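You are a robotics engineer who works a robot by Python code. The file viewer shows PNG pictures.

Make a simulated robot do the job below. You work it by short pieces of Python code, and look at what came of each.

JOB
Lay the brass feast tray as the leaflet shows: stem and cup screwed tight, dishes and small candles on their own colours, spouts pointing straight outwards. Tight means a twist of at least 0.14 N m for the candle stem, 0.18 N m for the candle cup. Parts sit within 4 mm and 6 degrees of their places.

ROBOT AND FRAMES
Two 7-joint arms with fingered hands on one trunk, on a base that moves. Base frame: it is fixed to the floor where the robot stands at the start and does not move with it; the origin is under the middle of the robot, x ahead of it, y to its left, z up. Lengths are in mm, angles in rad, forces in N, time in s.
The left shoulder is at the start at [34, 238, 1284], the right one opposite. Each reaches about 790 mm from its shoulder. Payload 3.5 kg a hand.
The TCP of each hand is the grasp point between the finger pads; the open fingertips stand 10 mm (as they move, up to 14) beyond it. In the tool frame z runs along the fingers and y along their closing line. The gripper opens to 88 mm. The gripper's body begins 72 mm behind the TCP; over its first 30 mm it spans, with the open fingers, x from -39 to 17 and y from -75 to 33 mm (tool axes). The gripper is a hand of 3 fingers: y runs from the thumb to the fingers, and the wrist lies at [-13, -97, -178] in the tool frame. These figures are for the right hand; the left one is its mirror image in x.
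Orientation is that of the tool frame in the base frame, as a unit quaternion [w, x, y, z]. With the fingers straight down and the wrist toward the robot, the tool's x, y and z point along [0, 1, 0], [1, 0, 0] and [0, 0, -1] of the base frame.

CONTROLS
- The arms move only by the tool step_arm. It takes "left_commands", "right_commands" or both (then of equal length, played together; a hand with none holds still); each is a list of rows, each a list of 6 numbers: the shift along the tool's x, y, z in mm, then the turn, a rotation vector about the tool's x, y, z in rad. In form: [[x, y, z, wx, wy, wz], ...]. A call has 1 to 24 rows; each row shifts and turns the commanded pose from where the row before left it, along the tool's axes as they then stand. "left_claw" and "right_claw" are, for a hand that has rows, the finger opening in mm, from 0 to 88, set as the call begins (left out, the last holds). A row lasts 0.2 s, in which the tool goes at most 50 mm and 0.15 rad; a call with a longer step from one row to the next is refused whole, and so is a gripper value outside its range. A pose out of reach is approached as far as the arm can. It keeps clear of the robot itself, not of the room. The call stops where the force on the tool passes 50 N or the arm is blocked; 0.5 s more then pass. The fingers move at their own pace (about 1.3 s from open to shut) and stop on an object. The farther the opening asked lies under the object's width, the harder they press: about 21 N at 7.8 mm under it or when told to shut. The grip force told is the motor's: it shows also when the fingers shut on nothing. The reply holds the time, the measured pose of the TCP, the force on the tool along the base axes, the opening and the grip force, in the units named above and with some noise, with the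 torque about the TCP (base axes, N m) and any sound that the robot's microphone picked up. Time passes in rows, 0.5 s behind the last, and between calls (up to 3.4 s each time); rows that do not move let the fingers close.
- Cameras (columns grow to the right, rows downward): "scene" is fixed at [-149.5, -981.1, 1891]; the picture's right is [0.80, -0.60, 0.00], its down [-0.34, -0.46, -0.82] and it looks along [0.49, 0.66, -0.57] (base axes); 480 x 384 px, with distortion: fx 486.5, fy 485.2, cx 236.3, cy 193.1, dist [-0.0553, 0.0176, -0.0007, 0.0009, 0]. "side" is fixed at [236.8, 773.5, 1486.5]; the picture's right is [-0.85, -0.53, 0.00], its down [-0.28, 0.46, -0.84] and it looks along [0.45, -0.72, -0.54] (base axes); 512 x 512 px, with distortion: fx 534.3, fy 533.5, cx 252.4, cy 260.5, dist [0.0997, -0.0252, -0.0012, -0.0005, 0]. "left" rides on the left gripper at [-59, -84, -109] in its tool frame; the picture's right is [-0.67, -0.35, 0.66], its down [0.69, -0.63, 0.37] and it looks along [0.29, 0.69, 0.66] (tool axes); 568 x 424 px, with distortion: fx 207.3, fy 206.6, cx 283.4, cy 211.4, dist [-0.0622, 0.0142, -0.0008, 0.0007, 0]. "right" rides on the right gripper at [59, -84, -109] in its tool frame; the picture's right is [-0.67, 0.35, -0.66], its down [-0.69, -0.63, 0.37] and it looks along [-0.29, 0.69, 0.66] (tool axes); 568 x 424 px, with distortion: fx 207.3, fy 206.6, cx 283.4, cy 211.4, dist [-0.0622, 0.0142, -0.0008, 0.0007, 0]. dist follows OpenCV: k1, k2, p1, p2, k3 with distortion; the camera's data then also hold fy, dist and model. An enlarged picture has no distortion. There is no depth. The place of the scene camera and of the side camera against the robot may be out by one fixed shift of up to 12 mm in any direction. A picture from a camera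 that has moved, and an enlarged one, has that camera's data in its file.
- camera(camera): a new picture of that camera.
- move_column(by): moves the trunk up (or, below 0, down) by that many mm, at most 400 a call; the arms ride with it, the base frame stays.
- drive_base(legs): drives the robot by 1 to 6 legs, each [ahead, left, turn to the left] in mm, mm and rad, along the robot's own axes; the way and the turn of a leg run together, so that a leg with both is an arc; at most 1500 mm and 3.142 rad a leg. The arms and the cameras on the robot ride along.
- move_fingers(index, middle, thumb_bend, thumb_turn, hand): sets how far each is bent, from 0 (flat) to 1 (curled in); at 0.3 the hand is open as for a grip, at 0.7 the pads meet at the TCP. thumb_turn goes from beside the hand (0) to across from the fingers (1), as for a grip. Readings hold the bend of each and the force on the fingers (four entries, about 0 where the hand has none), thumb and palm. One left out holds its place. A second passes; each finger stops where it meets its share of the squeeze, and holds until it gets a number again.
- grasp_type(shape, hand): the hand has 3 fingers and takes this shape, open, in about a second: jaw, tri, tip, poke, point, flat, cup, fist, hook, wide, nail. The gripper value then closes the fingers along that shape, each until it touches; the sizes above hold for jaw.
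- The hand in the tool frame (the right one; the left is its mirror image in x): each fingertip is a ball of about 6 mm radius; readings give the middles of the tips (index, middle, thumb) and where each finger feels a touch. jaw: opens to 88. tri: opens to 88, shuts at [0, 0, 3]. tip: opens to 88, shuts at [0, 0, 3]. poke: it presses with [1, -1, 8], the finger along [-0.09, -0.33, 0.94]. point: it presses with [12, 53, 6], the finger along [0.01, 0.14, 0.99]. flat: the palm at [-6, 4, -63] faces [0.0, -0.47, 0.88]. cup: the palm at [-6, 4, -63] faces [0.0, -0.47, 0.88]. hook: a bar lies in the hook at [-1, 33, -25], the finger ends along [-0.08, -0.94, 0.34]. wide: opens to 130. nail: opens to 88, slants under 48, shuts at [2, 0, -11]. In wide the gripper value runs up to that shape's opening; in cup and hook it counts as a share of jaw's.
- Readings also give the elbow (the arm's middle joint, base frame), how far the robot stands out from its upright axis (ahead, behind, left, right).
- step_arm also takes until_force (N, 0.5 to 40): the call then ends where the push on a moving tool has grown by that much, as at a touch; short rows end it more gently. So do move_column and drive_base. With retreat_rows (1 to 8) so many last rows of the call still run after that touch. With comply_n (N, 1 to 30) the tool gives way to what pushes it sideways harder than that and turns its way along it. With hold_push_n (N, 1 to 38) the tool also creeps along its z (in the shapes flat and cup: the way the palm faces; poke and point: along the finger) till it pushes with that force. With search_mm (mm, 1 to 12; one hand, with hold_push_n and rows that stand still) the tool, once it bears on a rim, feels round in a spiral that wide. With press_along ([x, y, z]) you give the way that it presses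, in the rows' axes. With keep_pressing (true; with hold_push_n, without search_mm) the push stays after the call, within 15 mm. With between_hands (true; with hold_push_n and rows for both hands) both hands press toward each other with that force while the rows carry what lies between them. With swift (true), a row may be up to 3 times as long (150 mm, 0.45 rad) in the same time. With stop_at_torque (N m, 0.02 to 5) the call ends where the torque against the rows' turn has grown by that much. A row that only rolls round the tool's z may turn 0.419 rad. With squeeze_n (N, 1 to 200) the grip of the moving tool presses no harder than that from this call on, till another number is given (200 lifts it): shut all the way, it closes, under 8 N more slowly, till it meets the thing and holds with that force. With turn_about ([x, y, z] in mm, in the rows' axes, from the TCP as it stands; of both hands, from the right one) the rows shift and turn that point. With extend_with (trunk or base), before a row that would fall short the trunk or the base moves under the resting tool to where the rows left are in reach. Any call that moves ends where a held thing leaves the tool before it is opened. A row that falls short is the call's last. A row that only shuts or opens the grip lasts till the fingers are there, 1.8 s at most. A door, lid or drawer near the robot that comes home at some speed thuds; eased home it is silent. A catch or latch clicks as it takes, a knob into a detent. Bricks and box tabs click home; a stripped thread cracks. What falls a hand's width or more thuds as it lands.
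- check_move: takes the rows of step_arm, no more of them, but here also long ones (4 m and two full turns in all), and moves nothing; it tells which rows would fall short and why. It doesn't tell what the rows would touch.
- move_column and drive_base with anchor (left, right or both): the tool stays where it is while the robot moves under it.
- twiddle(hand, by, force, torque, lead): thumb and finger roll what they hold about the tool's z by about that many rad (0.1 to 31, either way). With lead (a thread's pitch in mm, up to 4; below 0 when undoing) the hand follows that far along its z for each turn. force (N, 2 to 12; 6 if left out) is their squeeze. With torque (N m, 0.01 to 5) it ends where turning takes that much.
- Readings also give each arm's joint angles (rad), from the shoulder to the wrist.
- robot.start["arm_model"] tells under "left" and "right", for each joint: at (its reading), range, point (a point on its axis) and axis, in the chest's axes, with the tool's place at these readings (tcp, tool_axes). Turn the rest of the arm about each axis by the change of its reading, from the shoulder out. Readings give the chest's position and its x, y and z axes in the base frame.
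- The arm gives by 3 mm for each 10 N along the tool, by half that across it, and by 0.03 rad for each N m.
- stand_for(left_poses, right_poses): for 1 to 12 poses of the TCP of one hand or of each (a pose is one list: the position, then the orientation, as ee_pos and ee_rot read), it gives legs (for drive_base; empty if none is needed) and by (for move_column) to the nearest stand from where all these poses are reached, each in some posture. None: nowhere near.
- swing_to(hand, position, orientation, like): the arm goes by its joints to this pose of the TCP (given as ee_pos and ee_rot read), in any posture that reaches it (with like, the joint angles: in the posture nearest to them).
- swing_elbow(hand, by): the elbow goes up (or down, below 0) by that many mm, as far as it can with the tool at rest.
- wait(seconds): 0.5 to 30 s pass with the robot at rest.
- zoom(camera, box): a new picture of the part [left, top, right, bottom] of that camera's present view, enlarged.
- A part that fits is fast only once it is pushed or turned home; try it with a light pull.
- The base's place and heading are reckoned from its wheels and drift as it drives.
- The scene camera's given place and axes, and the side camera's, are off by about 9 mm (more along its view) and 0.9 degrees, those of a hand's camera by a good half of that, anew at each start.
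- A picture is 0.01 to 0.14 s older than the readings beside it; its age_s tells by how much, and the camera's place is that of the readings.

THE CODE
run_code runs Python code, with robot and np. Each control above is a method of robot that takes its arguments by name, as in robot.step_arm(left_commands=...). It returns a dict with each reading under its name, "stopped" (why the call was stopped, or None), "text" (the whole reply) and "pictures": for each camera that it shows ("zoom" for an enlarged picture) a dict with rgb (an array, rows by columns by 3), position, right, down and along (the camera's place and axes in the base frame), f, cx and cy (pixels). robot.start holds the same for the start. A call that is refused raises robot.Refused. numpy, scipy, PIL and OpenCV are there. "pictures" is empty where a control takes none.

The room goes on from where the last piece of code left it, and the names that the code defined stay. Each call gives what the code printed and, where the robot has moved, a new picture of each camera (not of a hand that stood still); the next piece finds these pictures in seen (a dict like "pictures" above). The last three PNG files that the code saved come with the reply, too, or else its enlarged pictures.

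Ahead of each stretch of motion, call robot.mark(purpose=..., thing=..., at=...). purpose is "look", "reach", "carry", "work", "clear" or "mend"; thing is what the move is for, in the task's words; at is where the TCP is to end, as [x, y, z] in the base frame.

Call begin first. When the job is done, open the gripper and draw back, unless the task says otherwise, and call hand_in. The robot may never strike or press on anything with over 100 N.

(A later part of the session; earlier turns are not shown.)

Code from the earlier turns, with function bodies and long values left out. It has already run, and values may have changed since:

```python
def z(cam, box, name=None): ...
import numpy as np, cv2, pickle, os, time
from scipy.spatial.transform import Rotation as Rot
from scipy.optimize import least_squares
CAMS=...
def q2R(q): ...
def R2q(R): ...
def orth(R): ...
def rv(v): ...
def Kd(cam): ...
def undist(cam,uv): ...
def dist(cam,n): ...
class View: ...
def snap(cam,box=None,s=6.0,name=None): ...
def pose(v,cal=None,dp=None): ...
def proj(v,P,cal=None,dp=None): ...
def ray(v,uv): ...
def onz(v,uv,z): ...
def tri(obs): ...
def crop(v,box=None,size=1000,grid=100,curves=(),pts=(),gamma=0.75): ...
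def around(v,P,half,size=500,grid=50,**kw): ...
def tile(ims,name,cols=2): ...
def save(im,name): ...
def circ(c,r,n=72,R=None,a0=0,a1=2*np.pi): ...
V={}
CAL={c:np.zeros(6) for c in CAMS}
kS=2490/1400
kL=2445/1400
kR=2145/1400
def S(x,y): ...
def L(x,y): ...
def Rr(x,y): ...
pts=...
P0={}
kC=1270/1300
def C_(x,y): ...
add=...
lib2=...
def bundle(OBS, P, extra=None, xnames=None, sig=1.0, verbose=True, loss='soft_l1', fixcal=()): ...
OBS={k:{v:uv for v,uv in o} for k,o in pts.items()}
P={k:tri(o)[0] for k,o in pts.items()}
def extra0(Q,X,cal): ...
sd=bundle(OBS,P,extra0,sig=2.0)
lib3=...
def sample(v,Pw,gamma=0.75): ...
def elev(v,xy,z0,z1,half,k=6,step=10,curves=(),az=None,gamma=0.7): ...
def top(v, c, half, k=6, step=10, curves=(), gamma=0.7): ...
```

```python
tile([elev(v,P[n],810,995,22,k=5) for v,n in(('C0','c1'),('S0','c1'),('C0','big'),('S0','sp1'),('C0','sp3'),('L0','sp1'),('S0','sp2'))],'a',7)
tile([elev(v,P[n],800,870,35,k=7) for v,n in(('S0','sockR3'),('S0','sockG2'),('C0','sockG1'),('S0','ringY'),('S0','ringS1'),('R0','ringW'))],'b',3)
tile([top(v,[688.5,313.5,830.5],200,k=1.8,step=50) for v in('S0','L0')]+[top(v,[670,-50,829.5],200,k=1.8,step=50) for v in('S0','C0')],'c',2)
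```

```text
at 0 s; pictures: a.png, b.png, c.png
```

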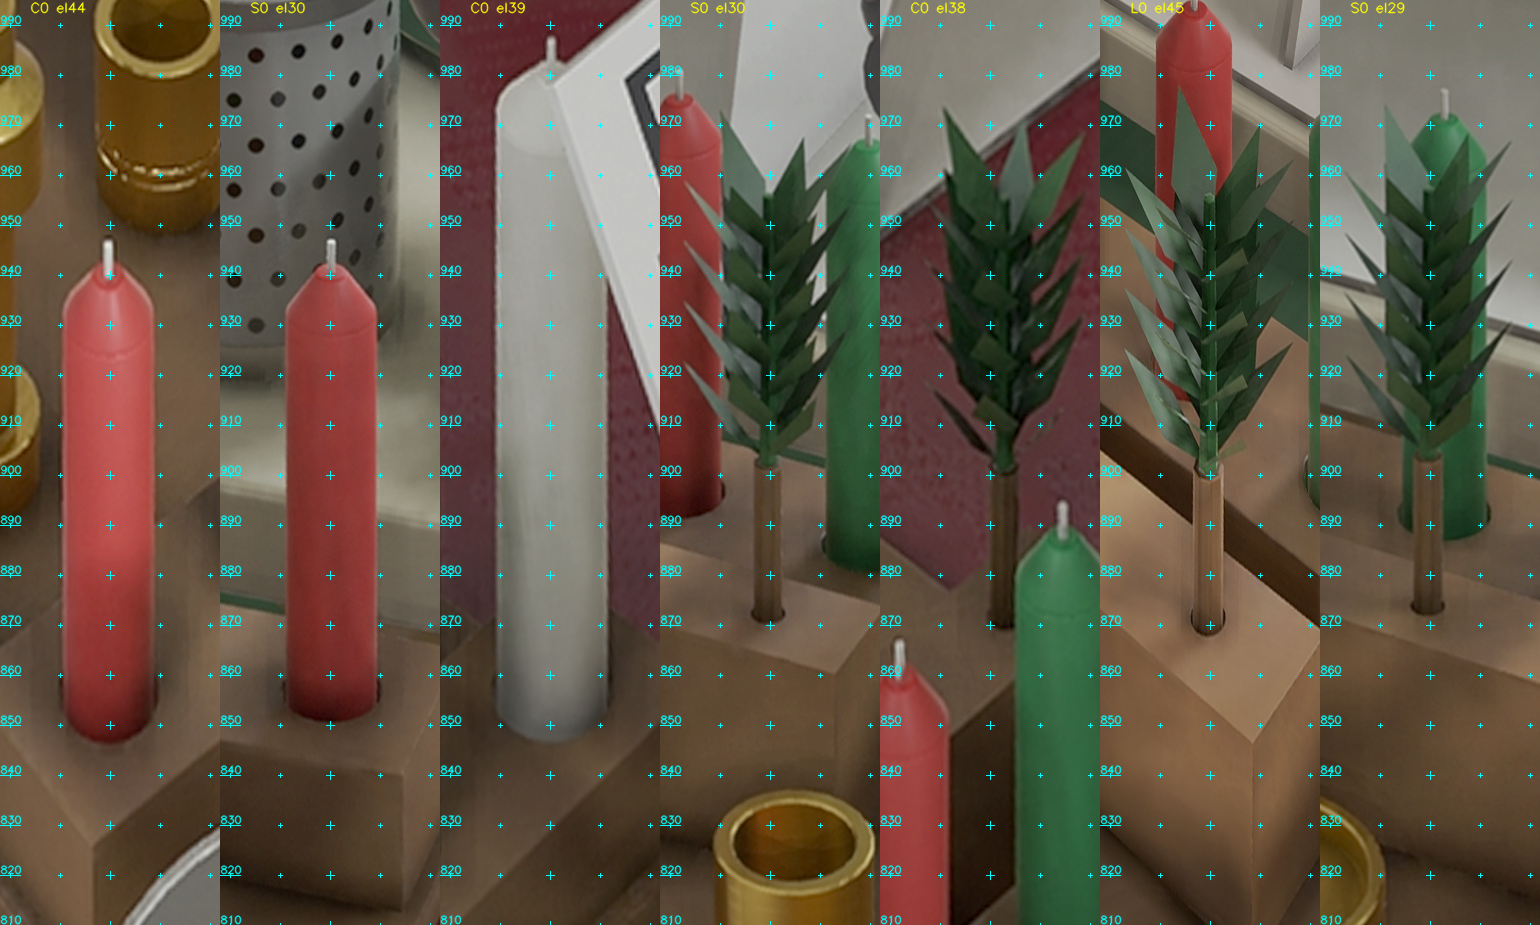

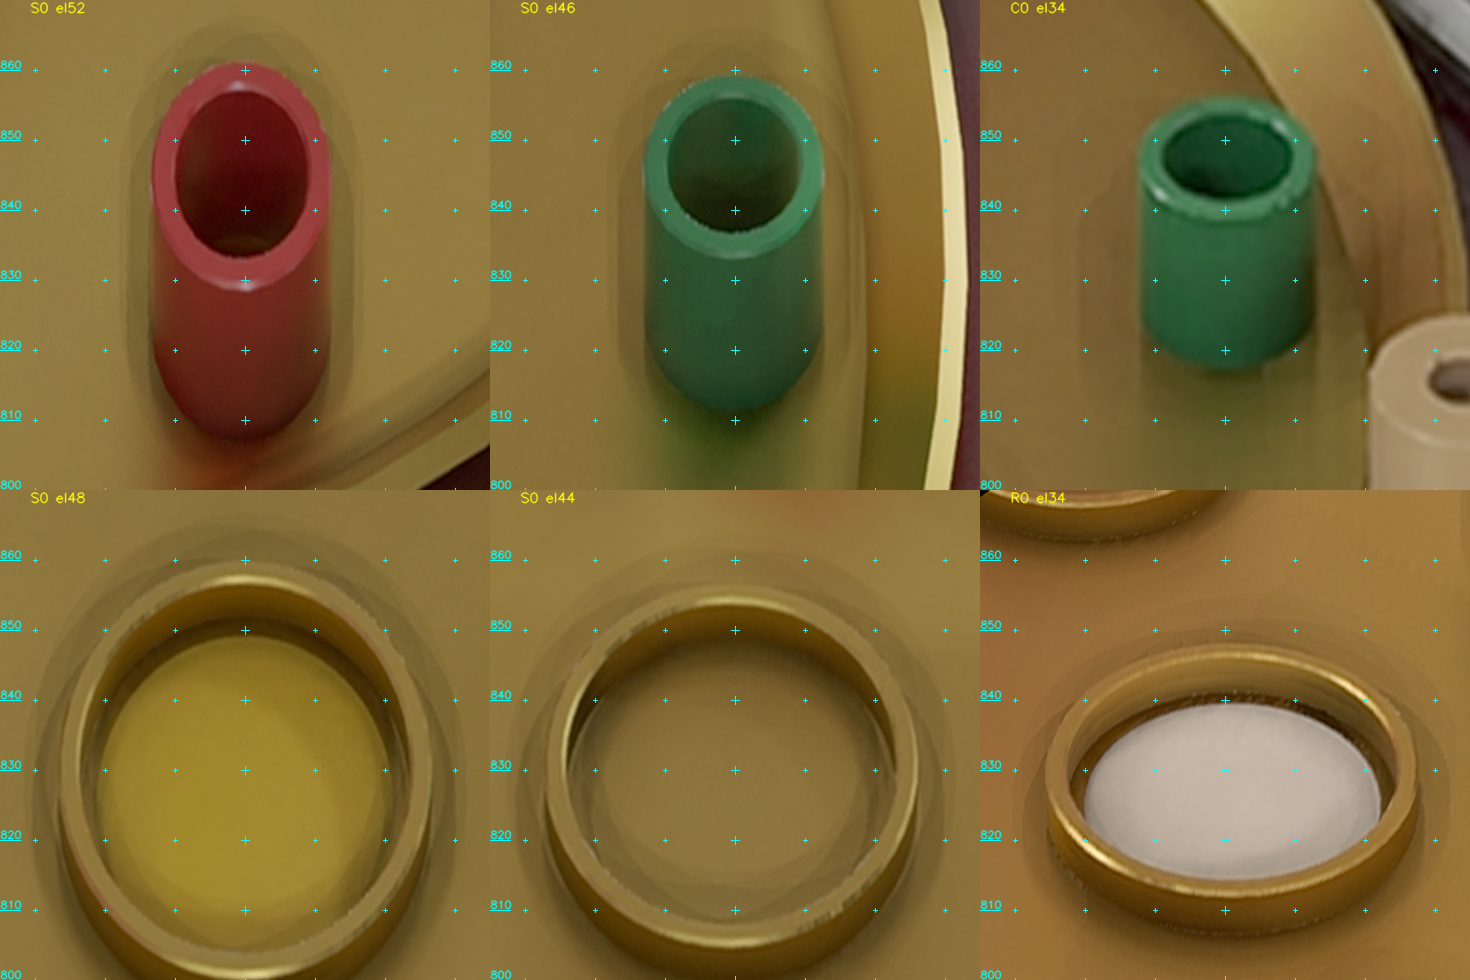

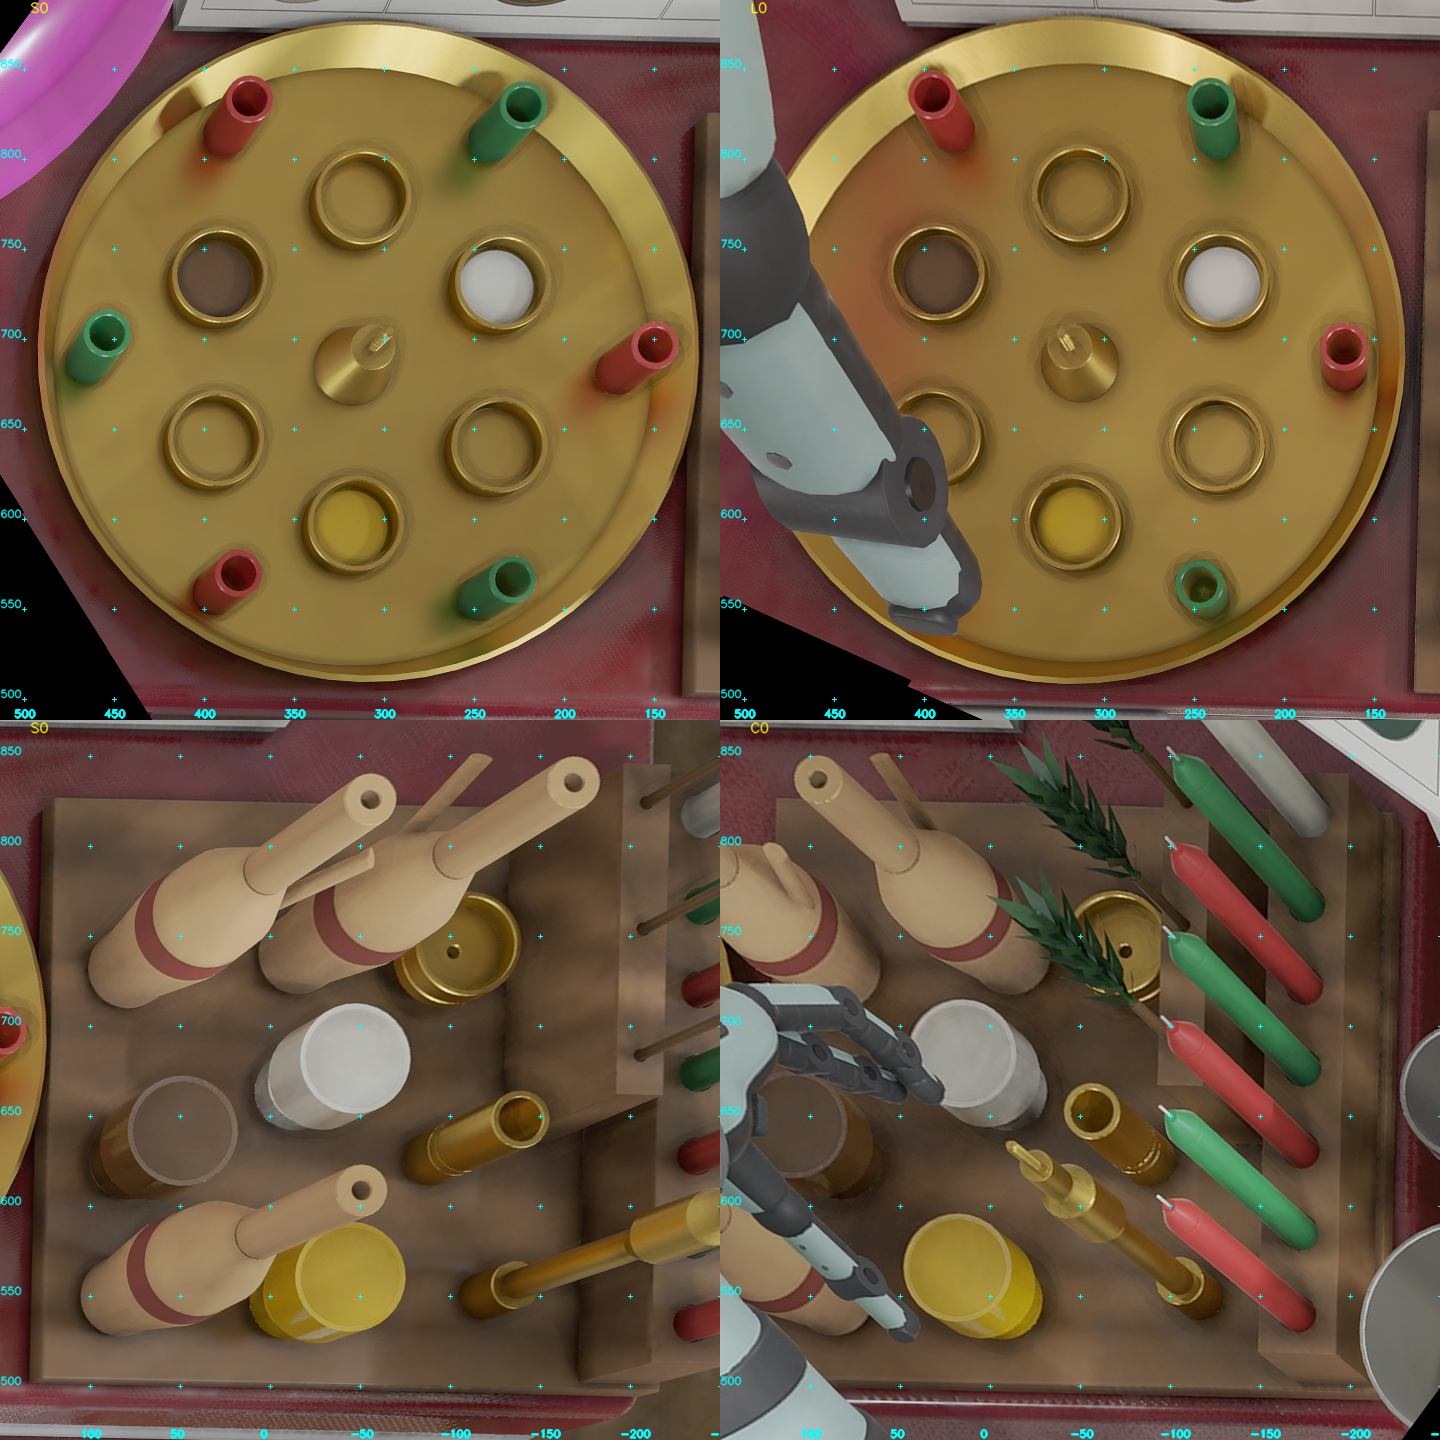

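```python
snap('scene',None,s=3,name='Cw'); snap('right',None,s=2.5,name='Rw'); snap('left',None,s=2.5,name='Lw')
save(crop('Cw',size=1400,grid=100),'a'); save(crop('Rw',size=1400,grid=100),'b'); save(crop('Lw',size=1400,grid=100),'c')
R_DOWN=np.array([[0,1,0],[1,0,0],[0,0,-1.]]).T
def Rz(a): return rv([0,0,a])
def Ry(yaw): return Rz(np.radians(yaw))@R_DOWN
def pz(p,yaw): return [float(a) for a in list(p)+R2q(Ry(yaw))]
L_=[pz([792,-197,960],-30),pz([523,-191,915],-40),pz([732,-85,842],-30),pz([819,385,915],10),pz([693,461,915],30),pz([562,390,915],20),pz([688,314,1120],10),pz([735,392,845],20),pz([815,237,915],0)]
print(robot.stand_for(left_poses=L_)['text'])
print(robot.stand_for(right_poses=L_)['text'])
print(robot.check_move(right_commands=[[70,120,100,0,0,0]]))
```

```text
legs: [[150.0, 75.0, 0.0], [0.0, 0.0, -1.047]]
by: 0.0
legs: [[225.0, 300.0, 0.0]]
by: -200.0
{'stopped': None, 'text': 'every row is in reach\nright fingertips at the last pose, as now bent (base frame): [[595.0, -113.0, 977.0], [596.0, -127.0, 976.0], [496.0, -118.0, 979.0]]', 'every row is in reach': '', 'right fingertips at the last pose, as now bent (base frame)': [[595.0, -113.0, 977.0], [596.0, -127.0, 976.0], [496.0, -118.0, 979.0]], 'pictures': {}}
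at 0 s; pictures: scene, side, a.png, b.png, c.png
```

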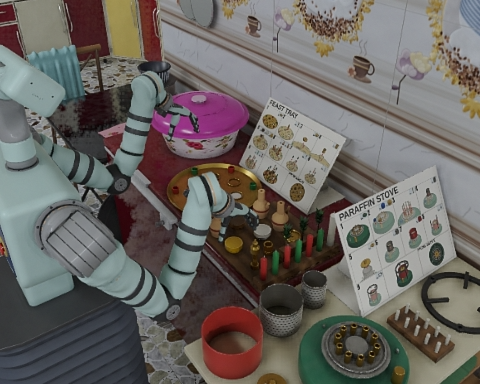

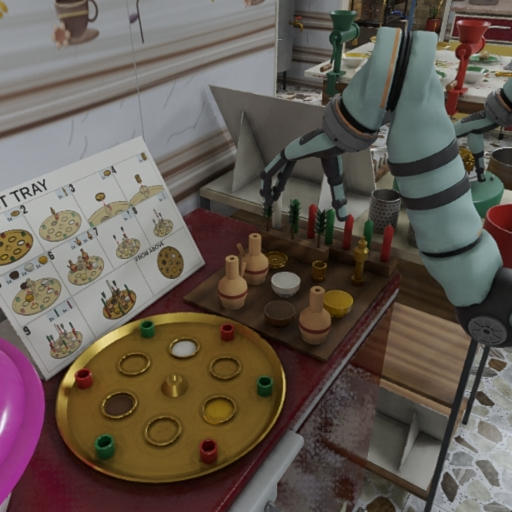

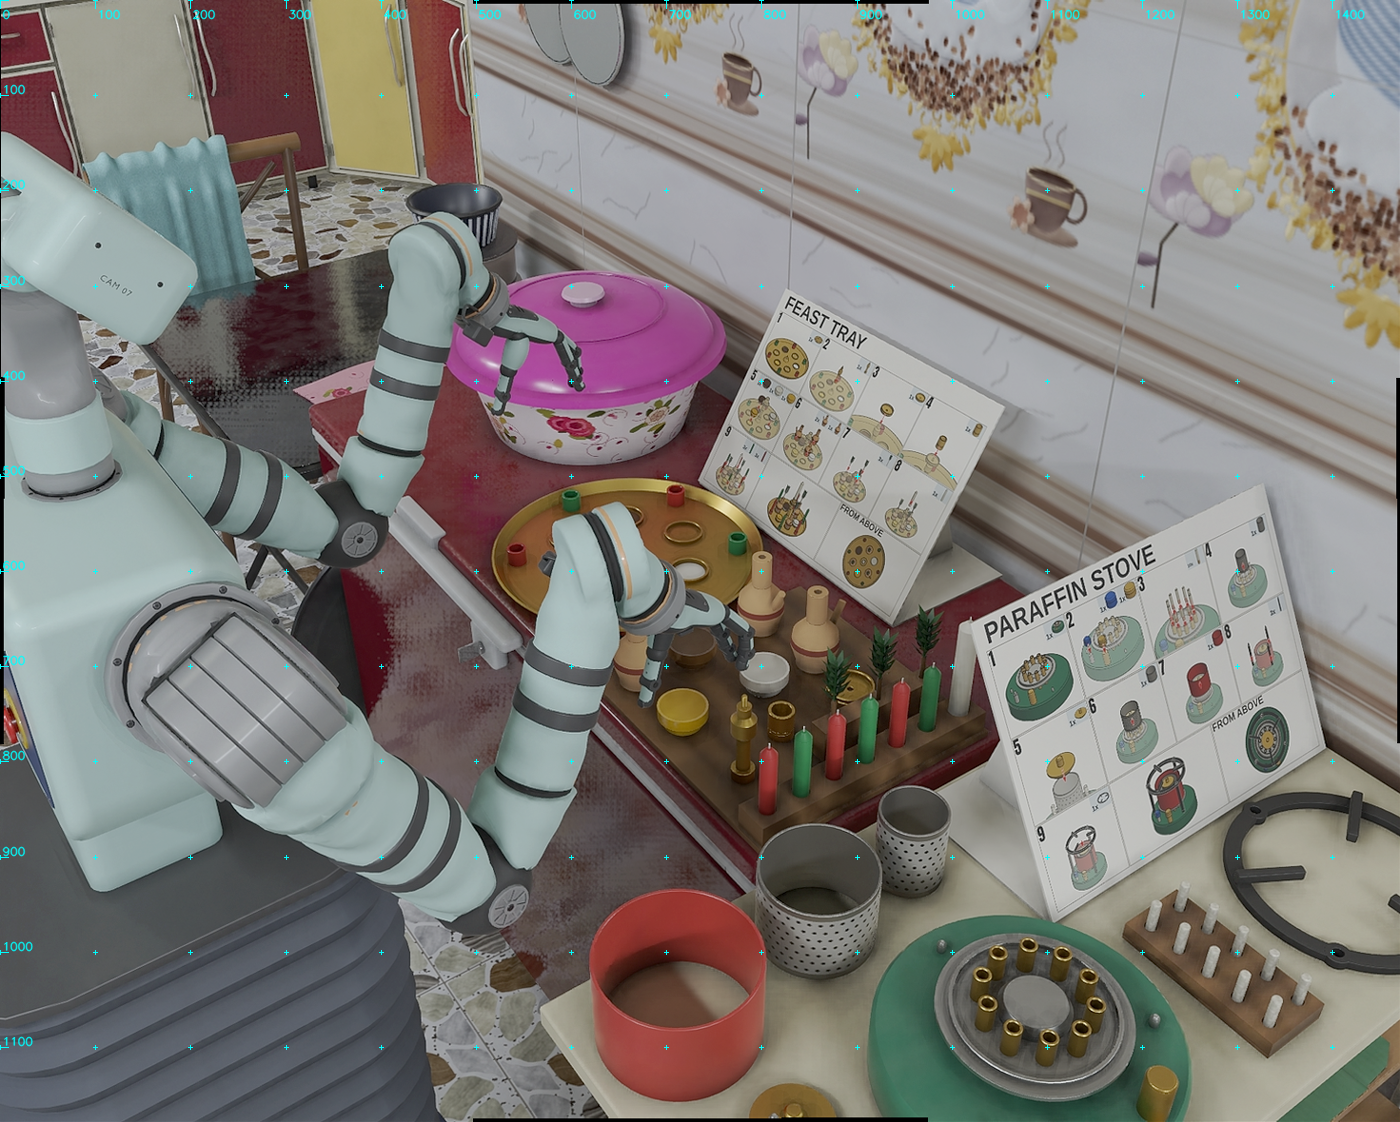

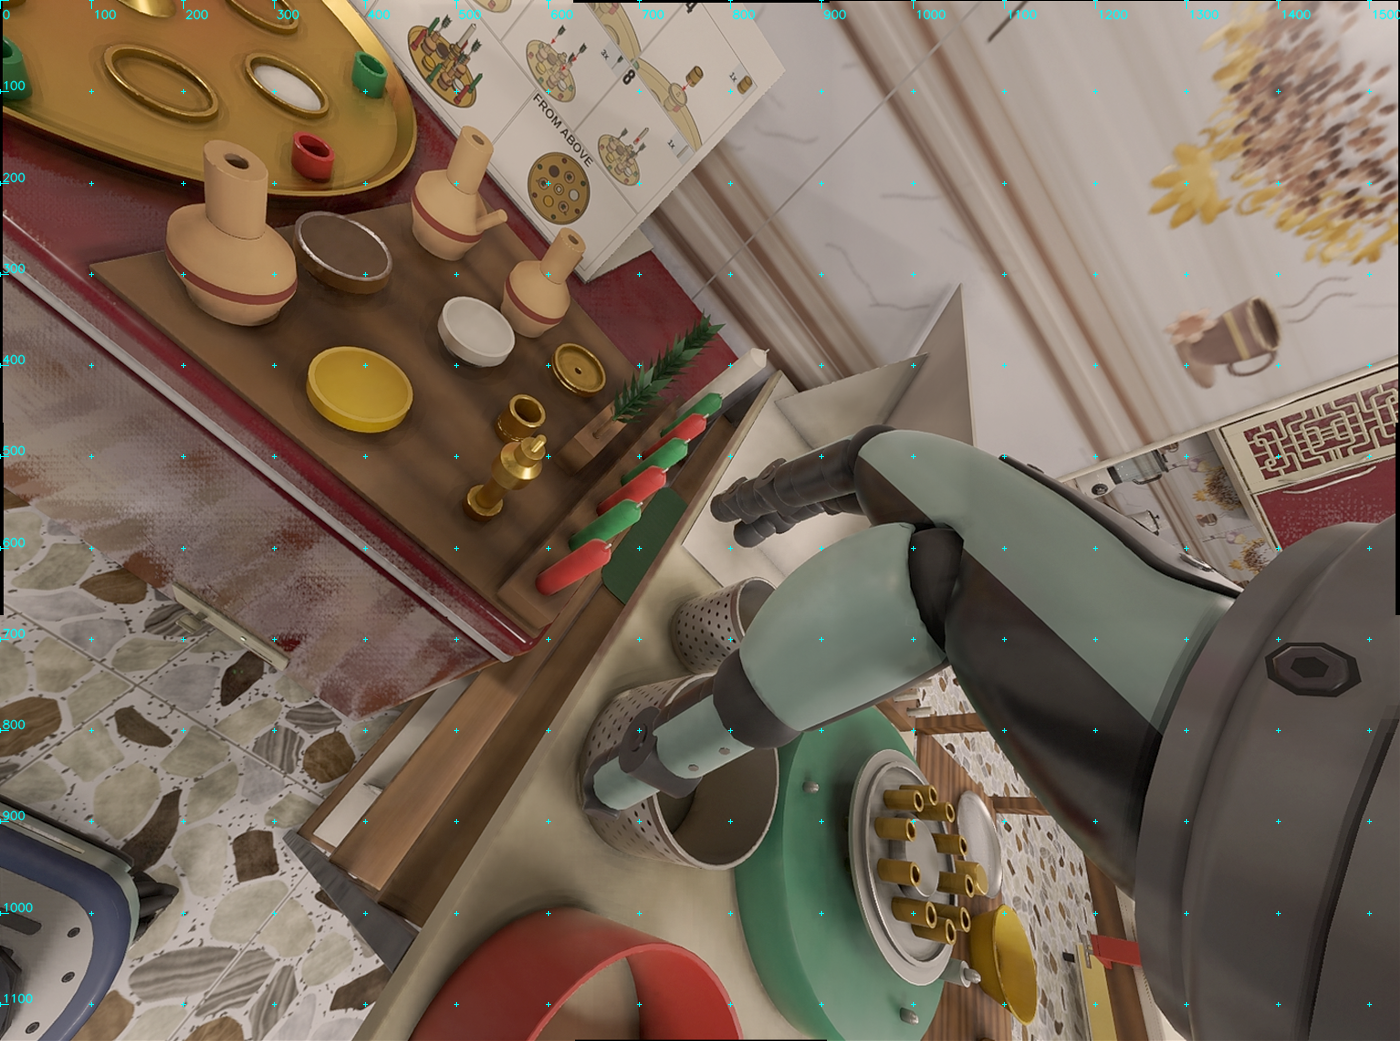

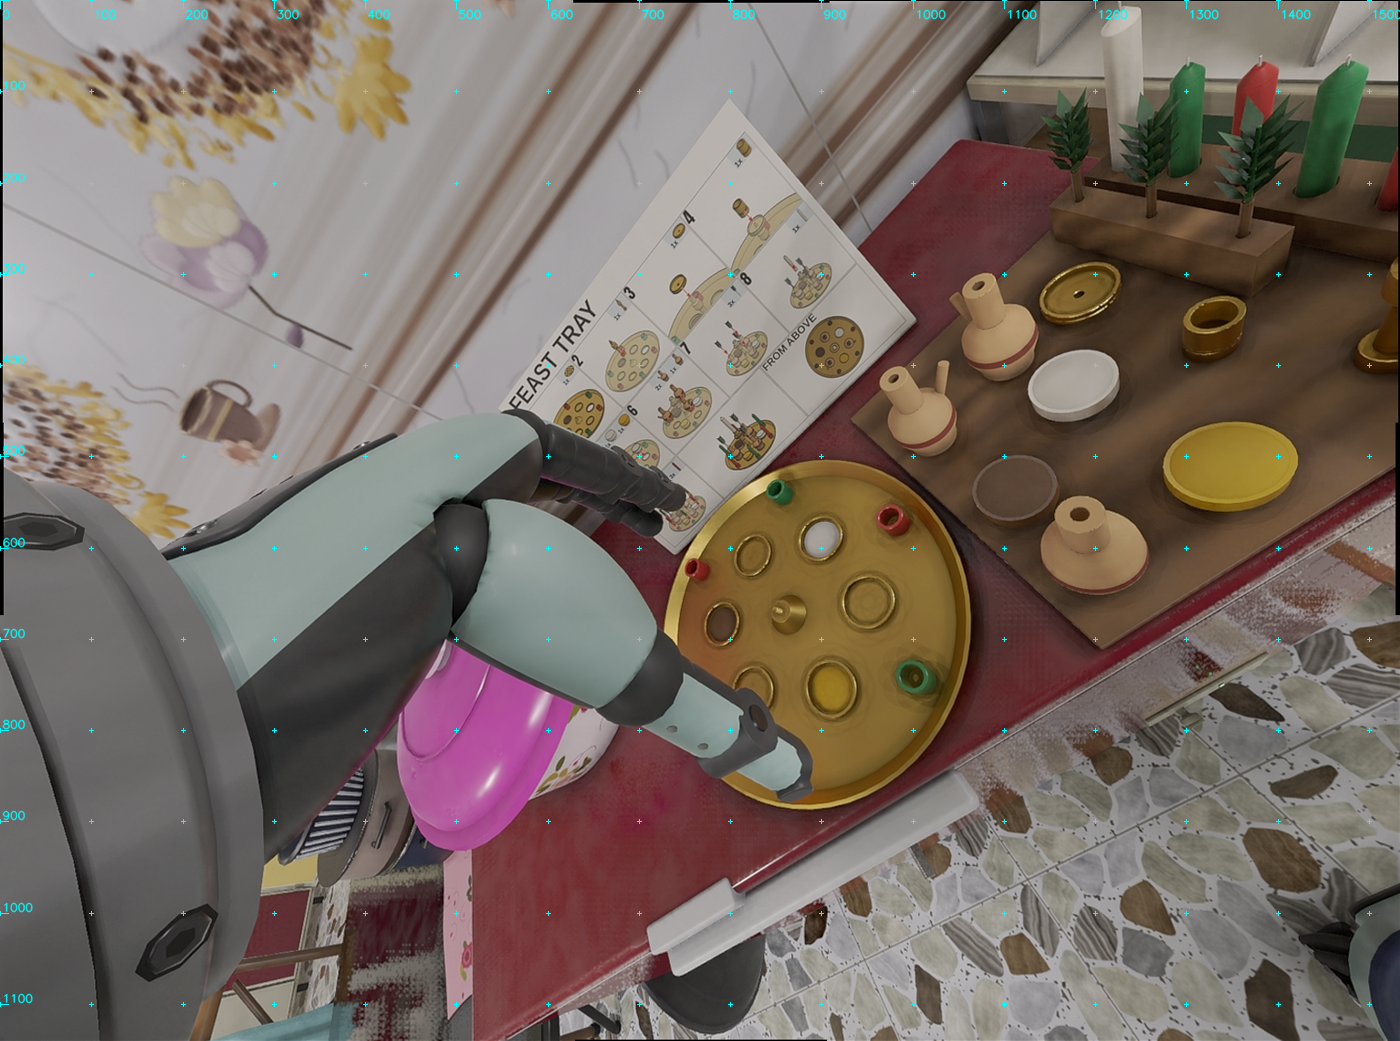

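```python
def W(n,x,y): k=V[n].img.shape[1]/1400; return (n,(x*k,y*k))
print('tab2 corner',tri([W('Cw',541,1008),W('Rw',400,965)]))
for zz in (820,840,860): print('tab2 corner',zz,onz(V['Cw'],W('Cw',541,1008)[1],zz),'edge',onz(V['Rw'],W('Rw',360,1038)[1],zz),onz(V['Rw'],W('Rw',779,371)[1],zz))
print('tab2 far corner',tri([W('Rw',779,371),W('Lw',968,78),S(662,180)]))
print('parleaf TL',tri([W('Cw',968,617),('side',0) and W('Rw',975,520)]))
print('parleaf TR',tri([W('Cw',1265,484),W('Rw',960,284)]))
print('parleaf BL',onz(V['Cw'],W('Cw',1055,917)[1],840),'BR',onz(V['Cw'],W('Cw',1328,748)[1],840))
print('handle',tri([W('Lw',978,800),S(1007,1020)]),tri([W('Lw',975,772),S(968,995)]))
print('knob',tri([W('Cw',583,293),W('Lw',440,650)]))
for uv in ((0,805),(130,870),(175,890),(135,940),(60,1040)): print('base R',[onz(V['Rw'],W('Rw',*uv)[1],zz) for zz in (50,200)])
for uv in ((1302,940),(1350,920),(1400,888),(1370,1000)): print('base L',[onz(V['Lw'],W('Lw',*uv)[1],zz) for zz in (50,200)])
for uv in ((760,945),(720,1032),(650,985)): print('black',[onz(V['Lw'],W('Lw',*uv)[1],zz) for zz in (0,250,450)])
for uv in ((295,630),(335,570),(350,690)): print('blackC',[onz(V['Cw'],W('Cw',*uv)[1],zz) for zz in (0,250,450)])
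for uv in ((310,405),(730,880)): print('freezer',onz(V['Cw'],W('Cw',*uv)[1],823))
for uv in ((270,465),(135,350)): print('dark table',onz(V['Cw'],W('Cw',*uv)[1],750))
for uv in ((440,355),(725,340),(585,408),(580,270)): print('pot rim',[onz(V['Cw'],W('Cw',*uv)[1],zz) for zz in (930,950)])
print('pot',tri([W('Cw',585,408),S(152,920)]))
for n,uv,zz in (('red',(678,957),950),('perf',(818,872),950),('perf2',(914,812),930)): print(n,onz(V['Cw'],W('Cw',*uv)[1],zz))
print('perf2',tri([W('Cw',914,812),S(1287,207)]))
print('red',tri([W('Cw',678,957),W('Rw',660,1040)]))
```

```text
tab2 corner (array([ 267.57, -248.55,  808.18]), array([47.76, 47.76]))
tab2 corner 820 [ 218.5  -240.51  820.  ] edge [ 284.38 -265.3   820.  ] [1140.05 -291.09  820.  ]
tab2 corner 840 [ 211.66 -254.42  840.  ] edge [ 287.7  -257.96  840.  ] [1096.95 -282.35  840.  ]
tab2 corner 860 [ 204.82 -268.34  860.  ] edge [ 291.03 -250.61  860.  ] [1053.85 -273.61  860.  ]
tab2 far corner (array([1083.56, -280.85,  848.58]), array([2.55, 3.46, 0.98]))
parleaf TL (array([ 625.97, -331.78, 1119.22]), array([19.7, 19.7]))
parleaf TR (array([1076.9 , -327.51, 1114.46]), array([0.5, 0.5]))
parleaf BL [ 665.32 -457.34  840.  ] BR [1089.38 -472.97  840.  ]
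handle (array([471.67, 272.23, 796.95]), array([0.33, 0.33])) (array([492.48, 263.33, 789.5 ]), array([3.63, 3.63]))
knob (array([ 857.23,  669.8 , 1031.26]), array([2.85, 2.85]))
base R [array([219.7 ,  44.04,  50.  ]), array([236.3 ,  21.12, 200.  ])]
base R [array([ 215.25, -126.27,   50.  ]), array([ 232.43, -126.75,  200.  ])]
base R [array([ 215.68, -189.04,   50.  ]), array([ 232.8 , -181.25,  200.  ])]
base R [array([ 160.65, -195.96,   50.  ]), array([ 185.02, -187.26,  200.  ])]
base R [array([  67.57, -212.21,   50.  ]), array([ 104.2 , -201.38,  200.  ])]
base L [array([216.11, 189.36,  50.  ]), array([242.54, 185.6 , 200.  ])]
base L [array([216.13, 125.13,  50.  ]), array([242.55, 129.25, 200.  ])]
base L [array([224.71,  51.08,  50.  ]), array([250.08,  64.28, 200.  ])]
base L [array([149.93, 181.31,  50.  ]), array([184.47, 178.54, 200.  ])]
black [array([ 521.23, 1131.28,    0.  ]), array([503.63, 940.3 , 250.  ]), array([489.55, 787.51, 450.  ])]
black [array([ 418.86, 1335.41,    0.  ]), array([ 421.36, 1104.34,  250.  ]), array([423.36, 919.49, 450.  ])]
black [array([ 570.53, 1540.94,    0.  ]), array([ 543.24, 1269.51,  250.  ]), array([ 521.42, 1052.36,  450.  ])]
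blackC [array([ 579.7 , 1521.14,    0.  ]), array([ 483.48, 1189.37,  250.  ]), array([406.51, 923.96, 450.  ])]
blackC [array([ 748.82, 1684.37,    0.  ]), array([ 630.19, 1330.97,  250.  ]), array([ 535.29, 1048.25,  450.  ])]
blackC [array([ 590.2 , 1256.93,    0.  ]), array([492.6 , 960.18, 250.  ]), array([414.51, 722.78, 450.  ])]
freezer [518.96 973.33 823.  ]
freezer [ 451.29 -222.47  823.  ]
dark table [431.55 957.27 750.  ]
dark table [ 391.61 1499.38  750.  ]
pot rim [array([678.29, 808.4 , 930.  ]), array([661.04, 770.96, 950.  ])]
pot rim [array([1061.12,  588.89,  930.  ]), array([1035.87,  556.04,  950.  ])]
pot rim [array([765.9 , 532.43, 930.  ]), array([746.82, 500.76, 950.  ])]
pot rim [array([1026.49,  956.86,  930.  ]), array([1001.96,  916.31,  950.  ])]
pot (array([742.78, 508.46, 937.59]), array([11.5, 11.5]))
red [ 293.14 -354.89  950.  ]
perf [ 448.95 -352.29  950.  ]
perf2 [ 585.06 -335.15  930.  ]
perf2 (array([ 583.34, -336.49,  931.87]), array([0.23, 0.23]))
red (array([ 319.94, -346.62,  933.71]), array([18.51, 18.51]))
at 0 s; pictures: none, as the robot has not moved
```

```python
lib4=r'''
AM=robot.start['arm_model']
def rod(a,t):
    K=np.array([[0,-a[2],a[1]],[a[2],0,-a[0]],[-a[1],a[0],0]]); return np.eye(3)+np.sin(t)*K+(1-np.cos(t))*K@K
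ARM={}
for h in('left','right'):
    m=AM[h]; ax=np.array(m['axis'],float); ax/=np.linalg.norm(ax,axis=1)[:,None]
    ARM[h]=dict(at=np.array(m['at']),rng=np.array(m['range']),pt=np.array(m['point'],float),ax=ax,tcp=np.array(m['tcp'],float),Rt=orth(np.array(m['tool_axes'],float).T))
def fk(h,q,chest):
    m=ARM[h]; R=chest[1].copy(); t=chest[0].copy(); pts=[]; axs=[]
    for i in range(7):
        p=R@m['pt'][i]+t; pts.append(p); axs.append(R@m['ax'][i])
        R=R@rod(m['ax'][i],q[i]-m['at'][i]); t=p-R@m['pt'][i]
    return R@m['tcp']+t, R@m['Rt'], np.array(pts), np.array(axs)
def chest_of(r): return np.array(r['chest position'],float), orth(np.array(r['chest axes'],float).T)
def jac(p,pts,axs): return np.r_[np.cross(axs,p-pts).T/200,axs.T]
def logR(R):
    c=np.clip((np.trace(R)-1)/2,-1,1); a=np.arccos(c); w=np.array([R[2,1]-R[1,2],R[0,2]-R[2,0],R[1,0]-R[0,1]])
    if a>3.1: return Rot.from_matrix(R).as_rotvec()
    return w/2 if a<1e-6 else w*a/(2*np.sin(a))
def ik(h,p,R,chest,q0,it=60,margin=0.0):
    q=np.array(q0,float); lo,hi=ARM[h]['rng'].T; lo=lo+margin; hi=hi-margin
    for k in range(it):
        a,Ra,pts,axs=fk(h,q,chest); e=np.r_[(p-a)/200,logR(R@Ra.T)]
        if np.abs(e).max()<1e-3: return q,True
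        J=jac(a,pts,axs); free=np.ones(7,bool)
        for _ in range(3):
            Jf=J*free; dq=Jf.T@np.linalg.solve(Jf@Jf.T+2e-3*np.eye(6),e)
            bad=((q<=lo+1e-6)&(dq<0))|((q>=hi-1e-6)&(dq>0))
            if not bad.any(): break
            free&=~bad
        n=np.abs(dq).max(); q=np.clip(q+dq*min(1,0.4/max(n,1e-9)),lo,hi)
    return q,False
R_DOWN=np.array([[0,1,0],[1,0,0],[0,0,-1.]]).T
def Rz(a): return rv([0,0,a])
def Ry(yaw,roll=0,pitch=0): return Rz(np.radians(yaw))@R_DOWN@rv([0,np.radians(roll),0])@rv([np.radians(pitch),0,0])
def capsule(a,b,ra,rb=None,n=None):
    a=np.array(a,float); b=np.array(b,float); rb=ra if rb is None else rb
    n=n or max(2,int(np.linalg.norm(b-a)/(0.6*min(ra,rb)))+2)
    t=np.linspace(0,1,n)[:,None]; return np.c_[a+(b-a)*t,ra+(rb-ra)*t]
def drawS(v,Sp,box=None,size=900,grid=100):
    if isinstance(v,str): v=V[v]
    u=proj(v,Sp[:,:3]); C,R=pose(v); rr=Sp[:,3]*v.f/((Sp[:,:3]-C)@R[:,2])
    if box is None: box=[(u[:,0]-rr).min()-20,(u[:,1]-rr).min()-20,(u[:,0]+rr).max()+20,(u[:,1]+rr).max()+20]
    im=crop(v,box,size,grid); k=size/max(box[2]-box[0],box[3]-box[1]); m=np.zeros(im.shape[:2],np.uint8)
    for a,b in zip(u,rr): cv2.circle(m,tuple(int(x) for x in (a-box[:2])*k),int(b*k),255,-1)
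    cs,_=cv2.findContours(m,cv2.RETR_LIST,cv2.CHAIN_APPROX_NONE); cv2.drawContours(im,cs,-1,(255,0,255),1); return im
'''
open('lib4.py','w').write(lib4); exec(lib4)
r0=robot.start; ch=chest_of(r0)
for h in('left','right'):
    p,R,pt_,ax_=fk(h,r0[h+'_joint angles'],ch); print(p,r0[h+'_ee_pos'],pt_[3],r0[h+'_elbow'],'wrist',pt_[5], 'tool', (pt_[5]-p)@R,(pt_[6]-p)@R,ax_[6]@R)
snap('side',[240,10,512,370],s=4,name='S0h'); snap('scene',[110,50,280,330],name='C0h')
pR=np.array(r0['right_ee_pos']); RR=q2R(r0['right_ee_rot']); pL=np.array(r0['left_ee_pos']); RL=q2R(r0['left_ee_rot'])
def toolplane(v,p,R,x=0,k=3):
    ys=np.arange(-190,90,1/k); zs=np.arange(-260,30,1/k)
    im=sample(V[v],p+x*R[:,0]+ys[None,:,None]*R[:,1]+zs[:,None,None]*R[:,2]).copy()
    for y in range(-180,90,20):
        cv2.putText(im,str(y),(int((y+190)*k)-10,10),0,0.35,(0,255,255),1)
        for z_ in range(-240,30,20):
            cv2.drawMarker(im,(int((y+190)*k),int((z_+260)*k)),(255,0,0),0,5,1); cv2.putText(im,str(z_),(0,int((z_+260)*k)),0,0.35,(0,255,255),1)
    return im
tile([toolplane('S0h',pR,RR),toolplane('C0h',pR,RR)],'a'); tile([toolplane('C0h',pL,RL)],'b')
```

```text
[ 513.85  218.19 1166.43] [517.1, 216.9, 1163.0] [ 269.87  208.19 1097.81] [268.8, 208.6, 1098.3] wrist [ 416.39  230.53 1343.88] tool [  12.73  -96.84 -177.76] [  12.72  -63.76 -133.86] [ 0.  -0.6 -0.8]
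[ 424.85 -187.94 1080.91] [427.4, -187.7, 1077.9] [ 175.9  -229.57 1016.87] [174.5, -228.7, 1017.9] wrist [ 328.03 -200.46 1258.83] tool [ -12.67  -96.92 -177.85] [ -12.65  -63.79 -133.98] [-0.   0.6  0.8]
at 0 s; pictures: a.png, b.png
```

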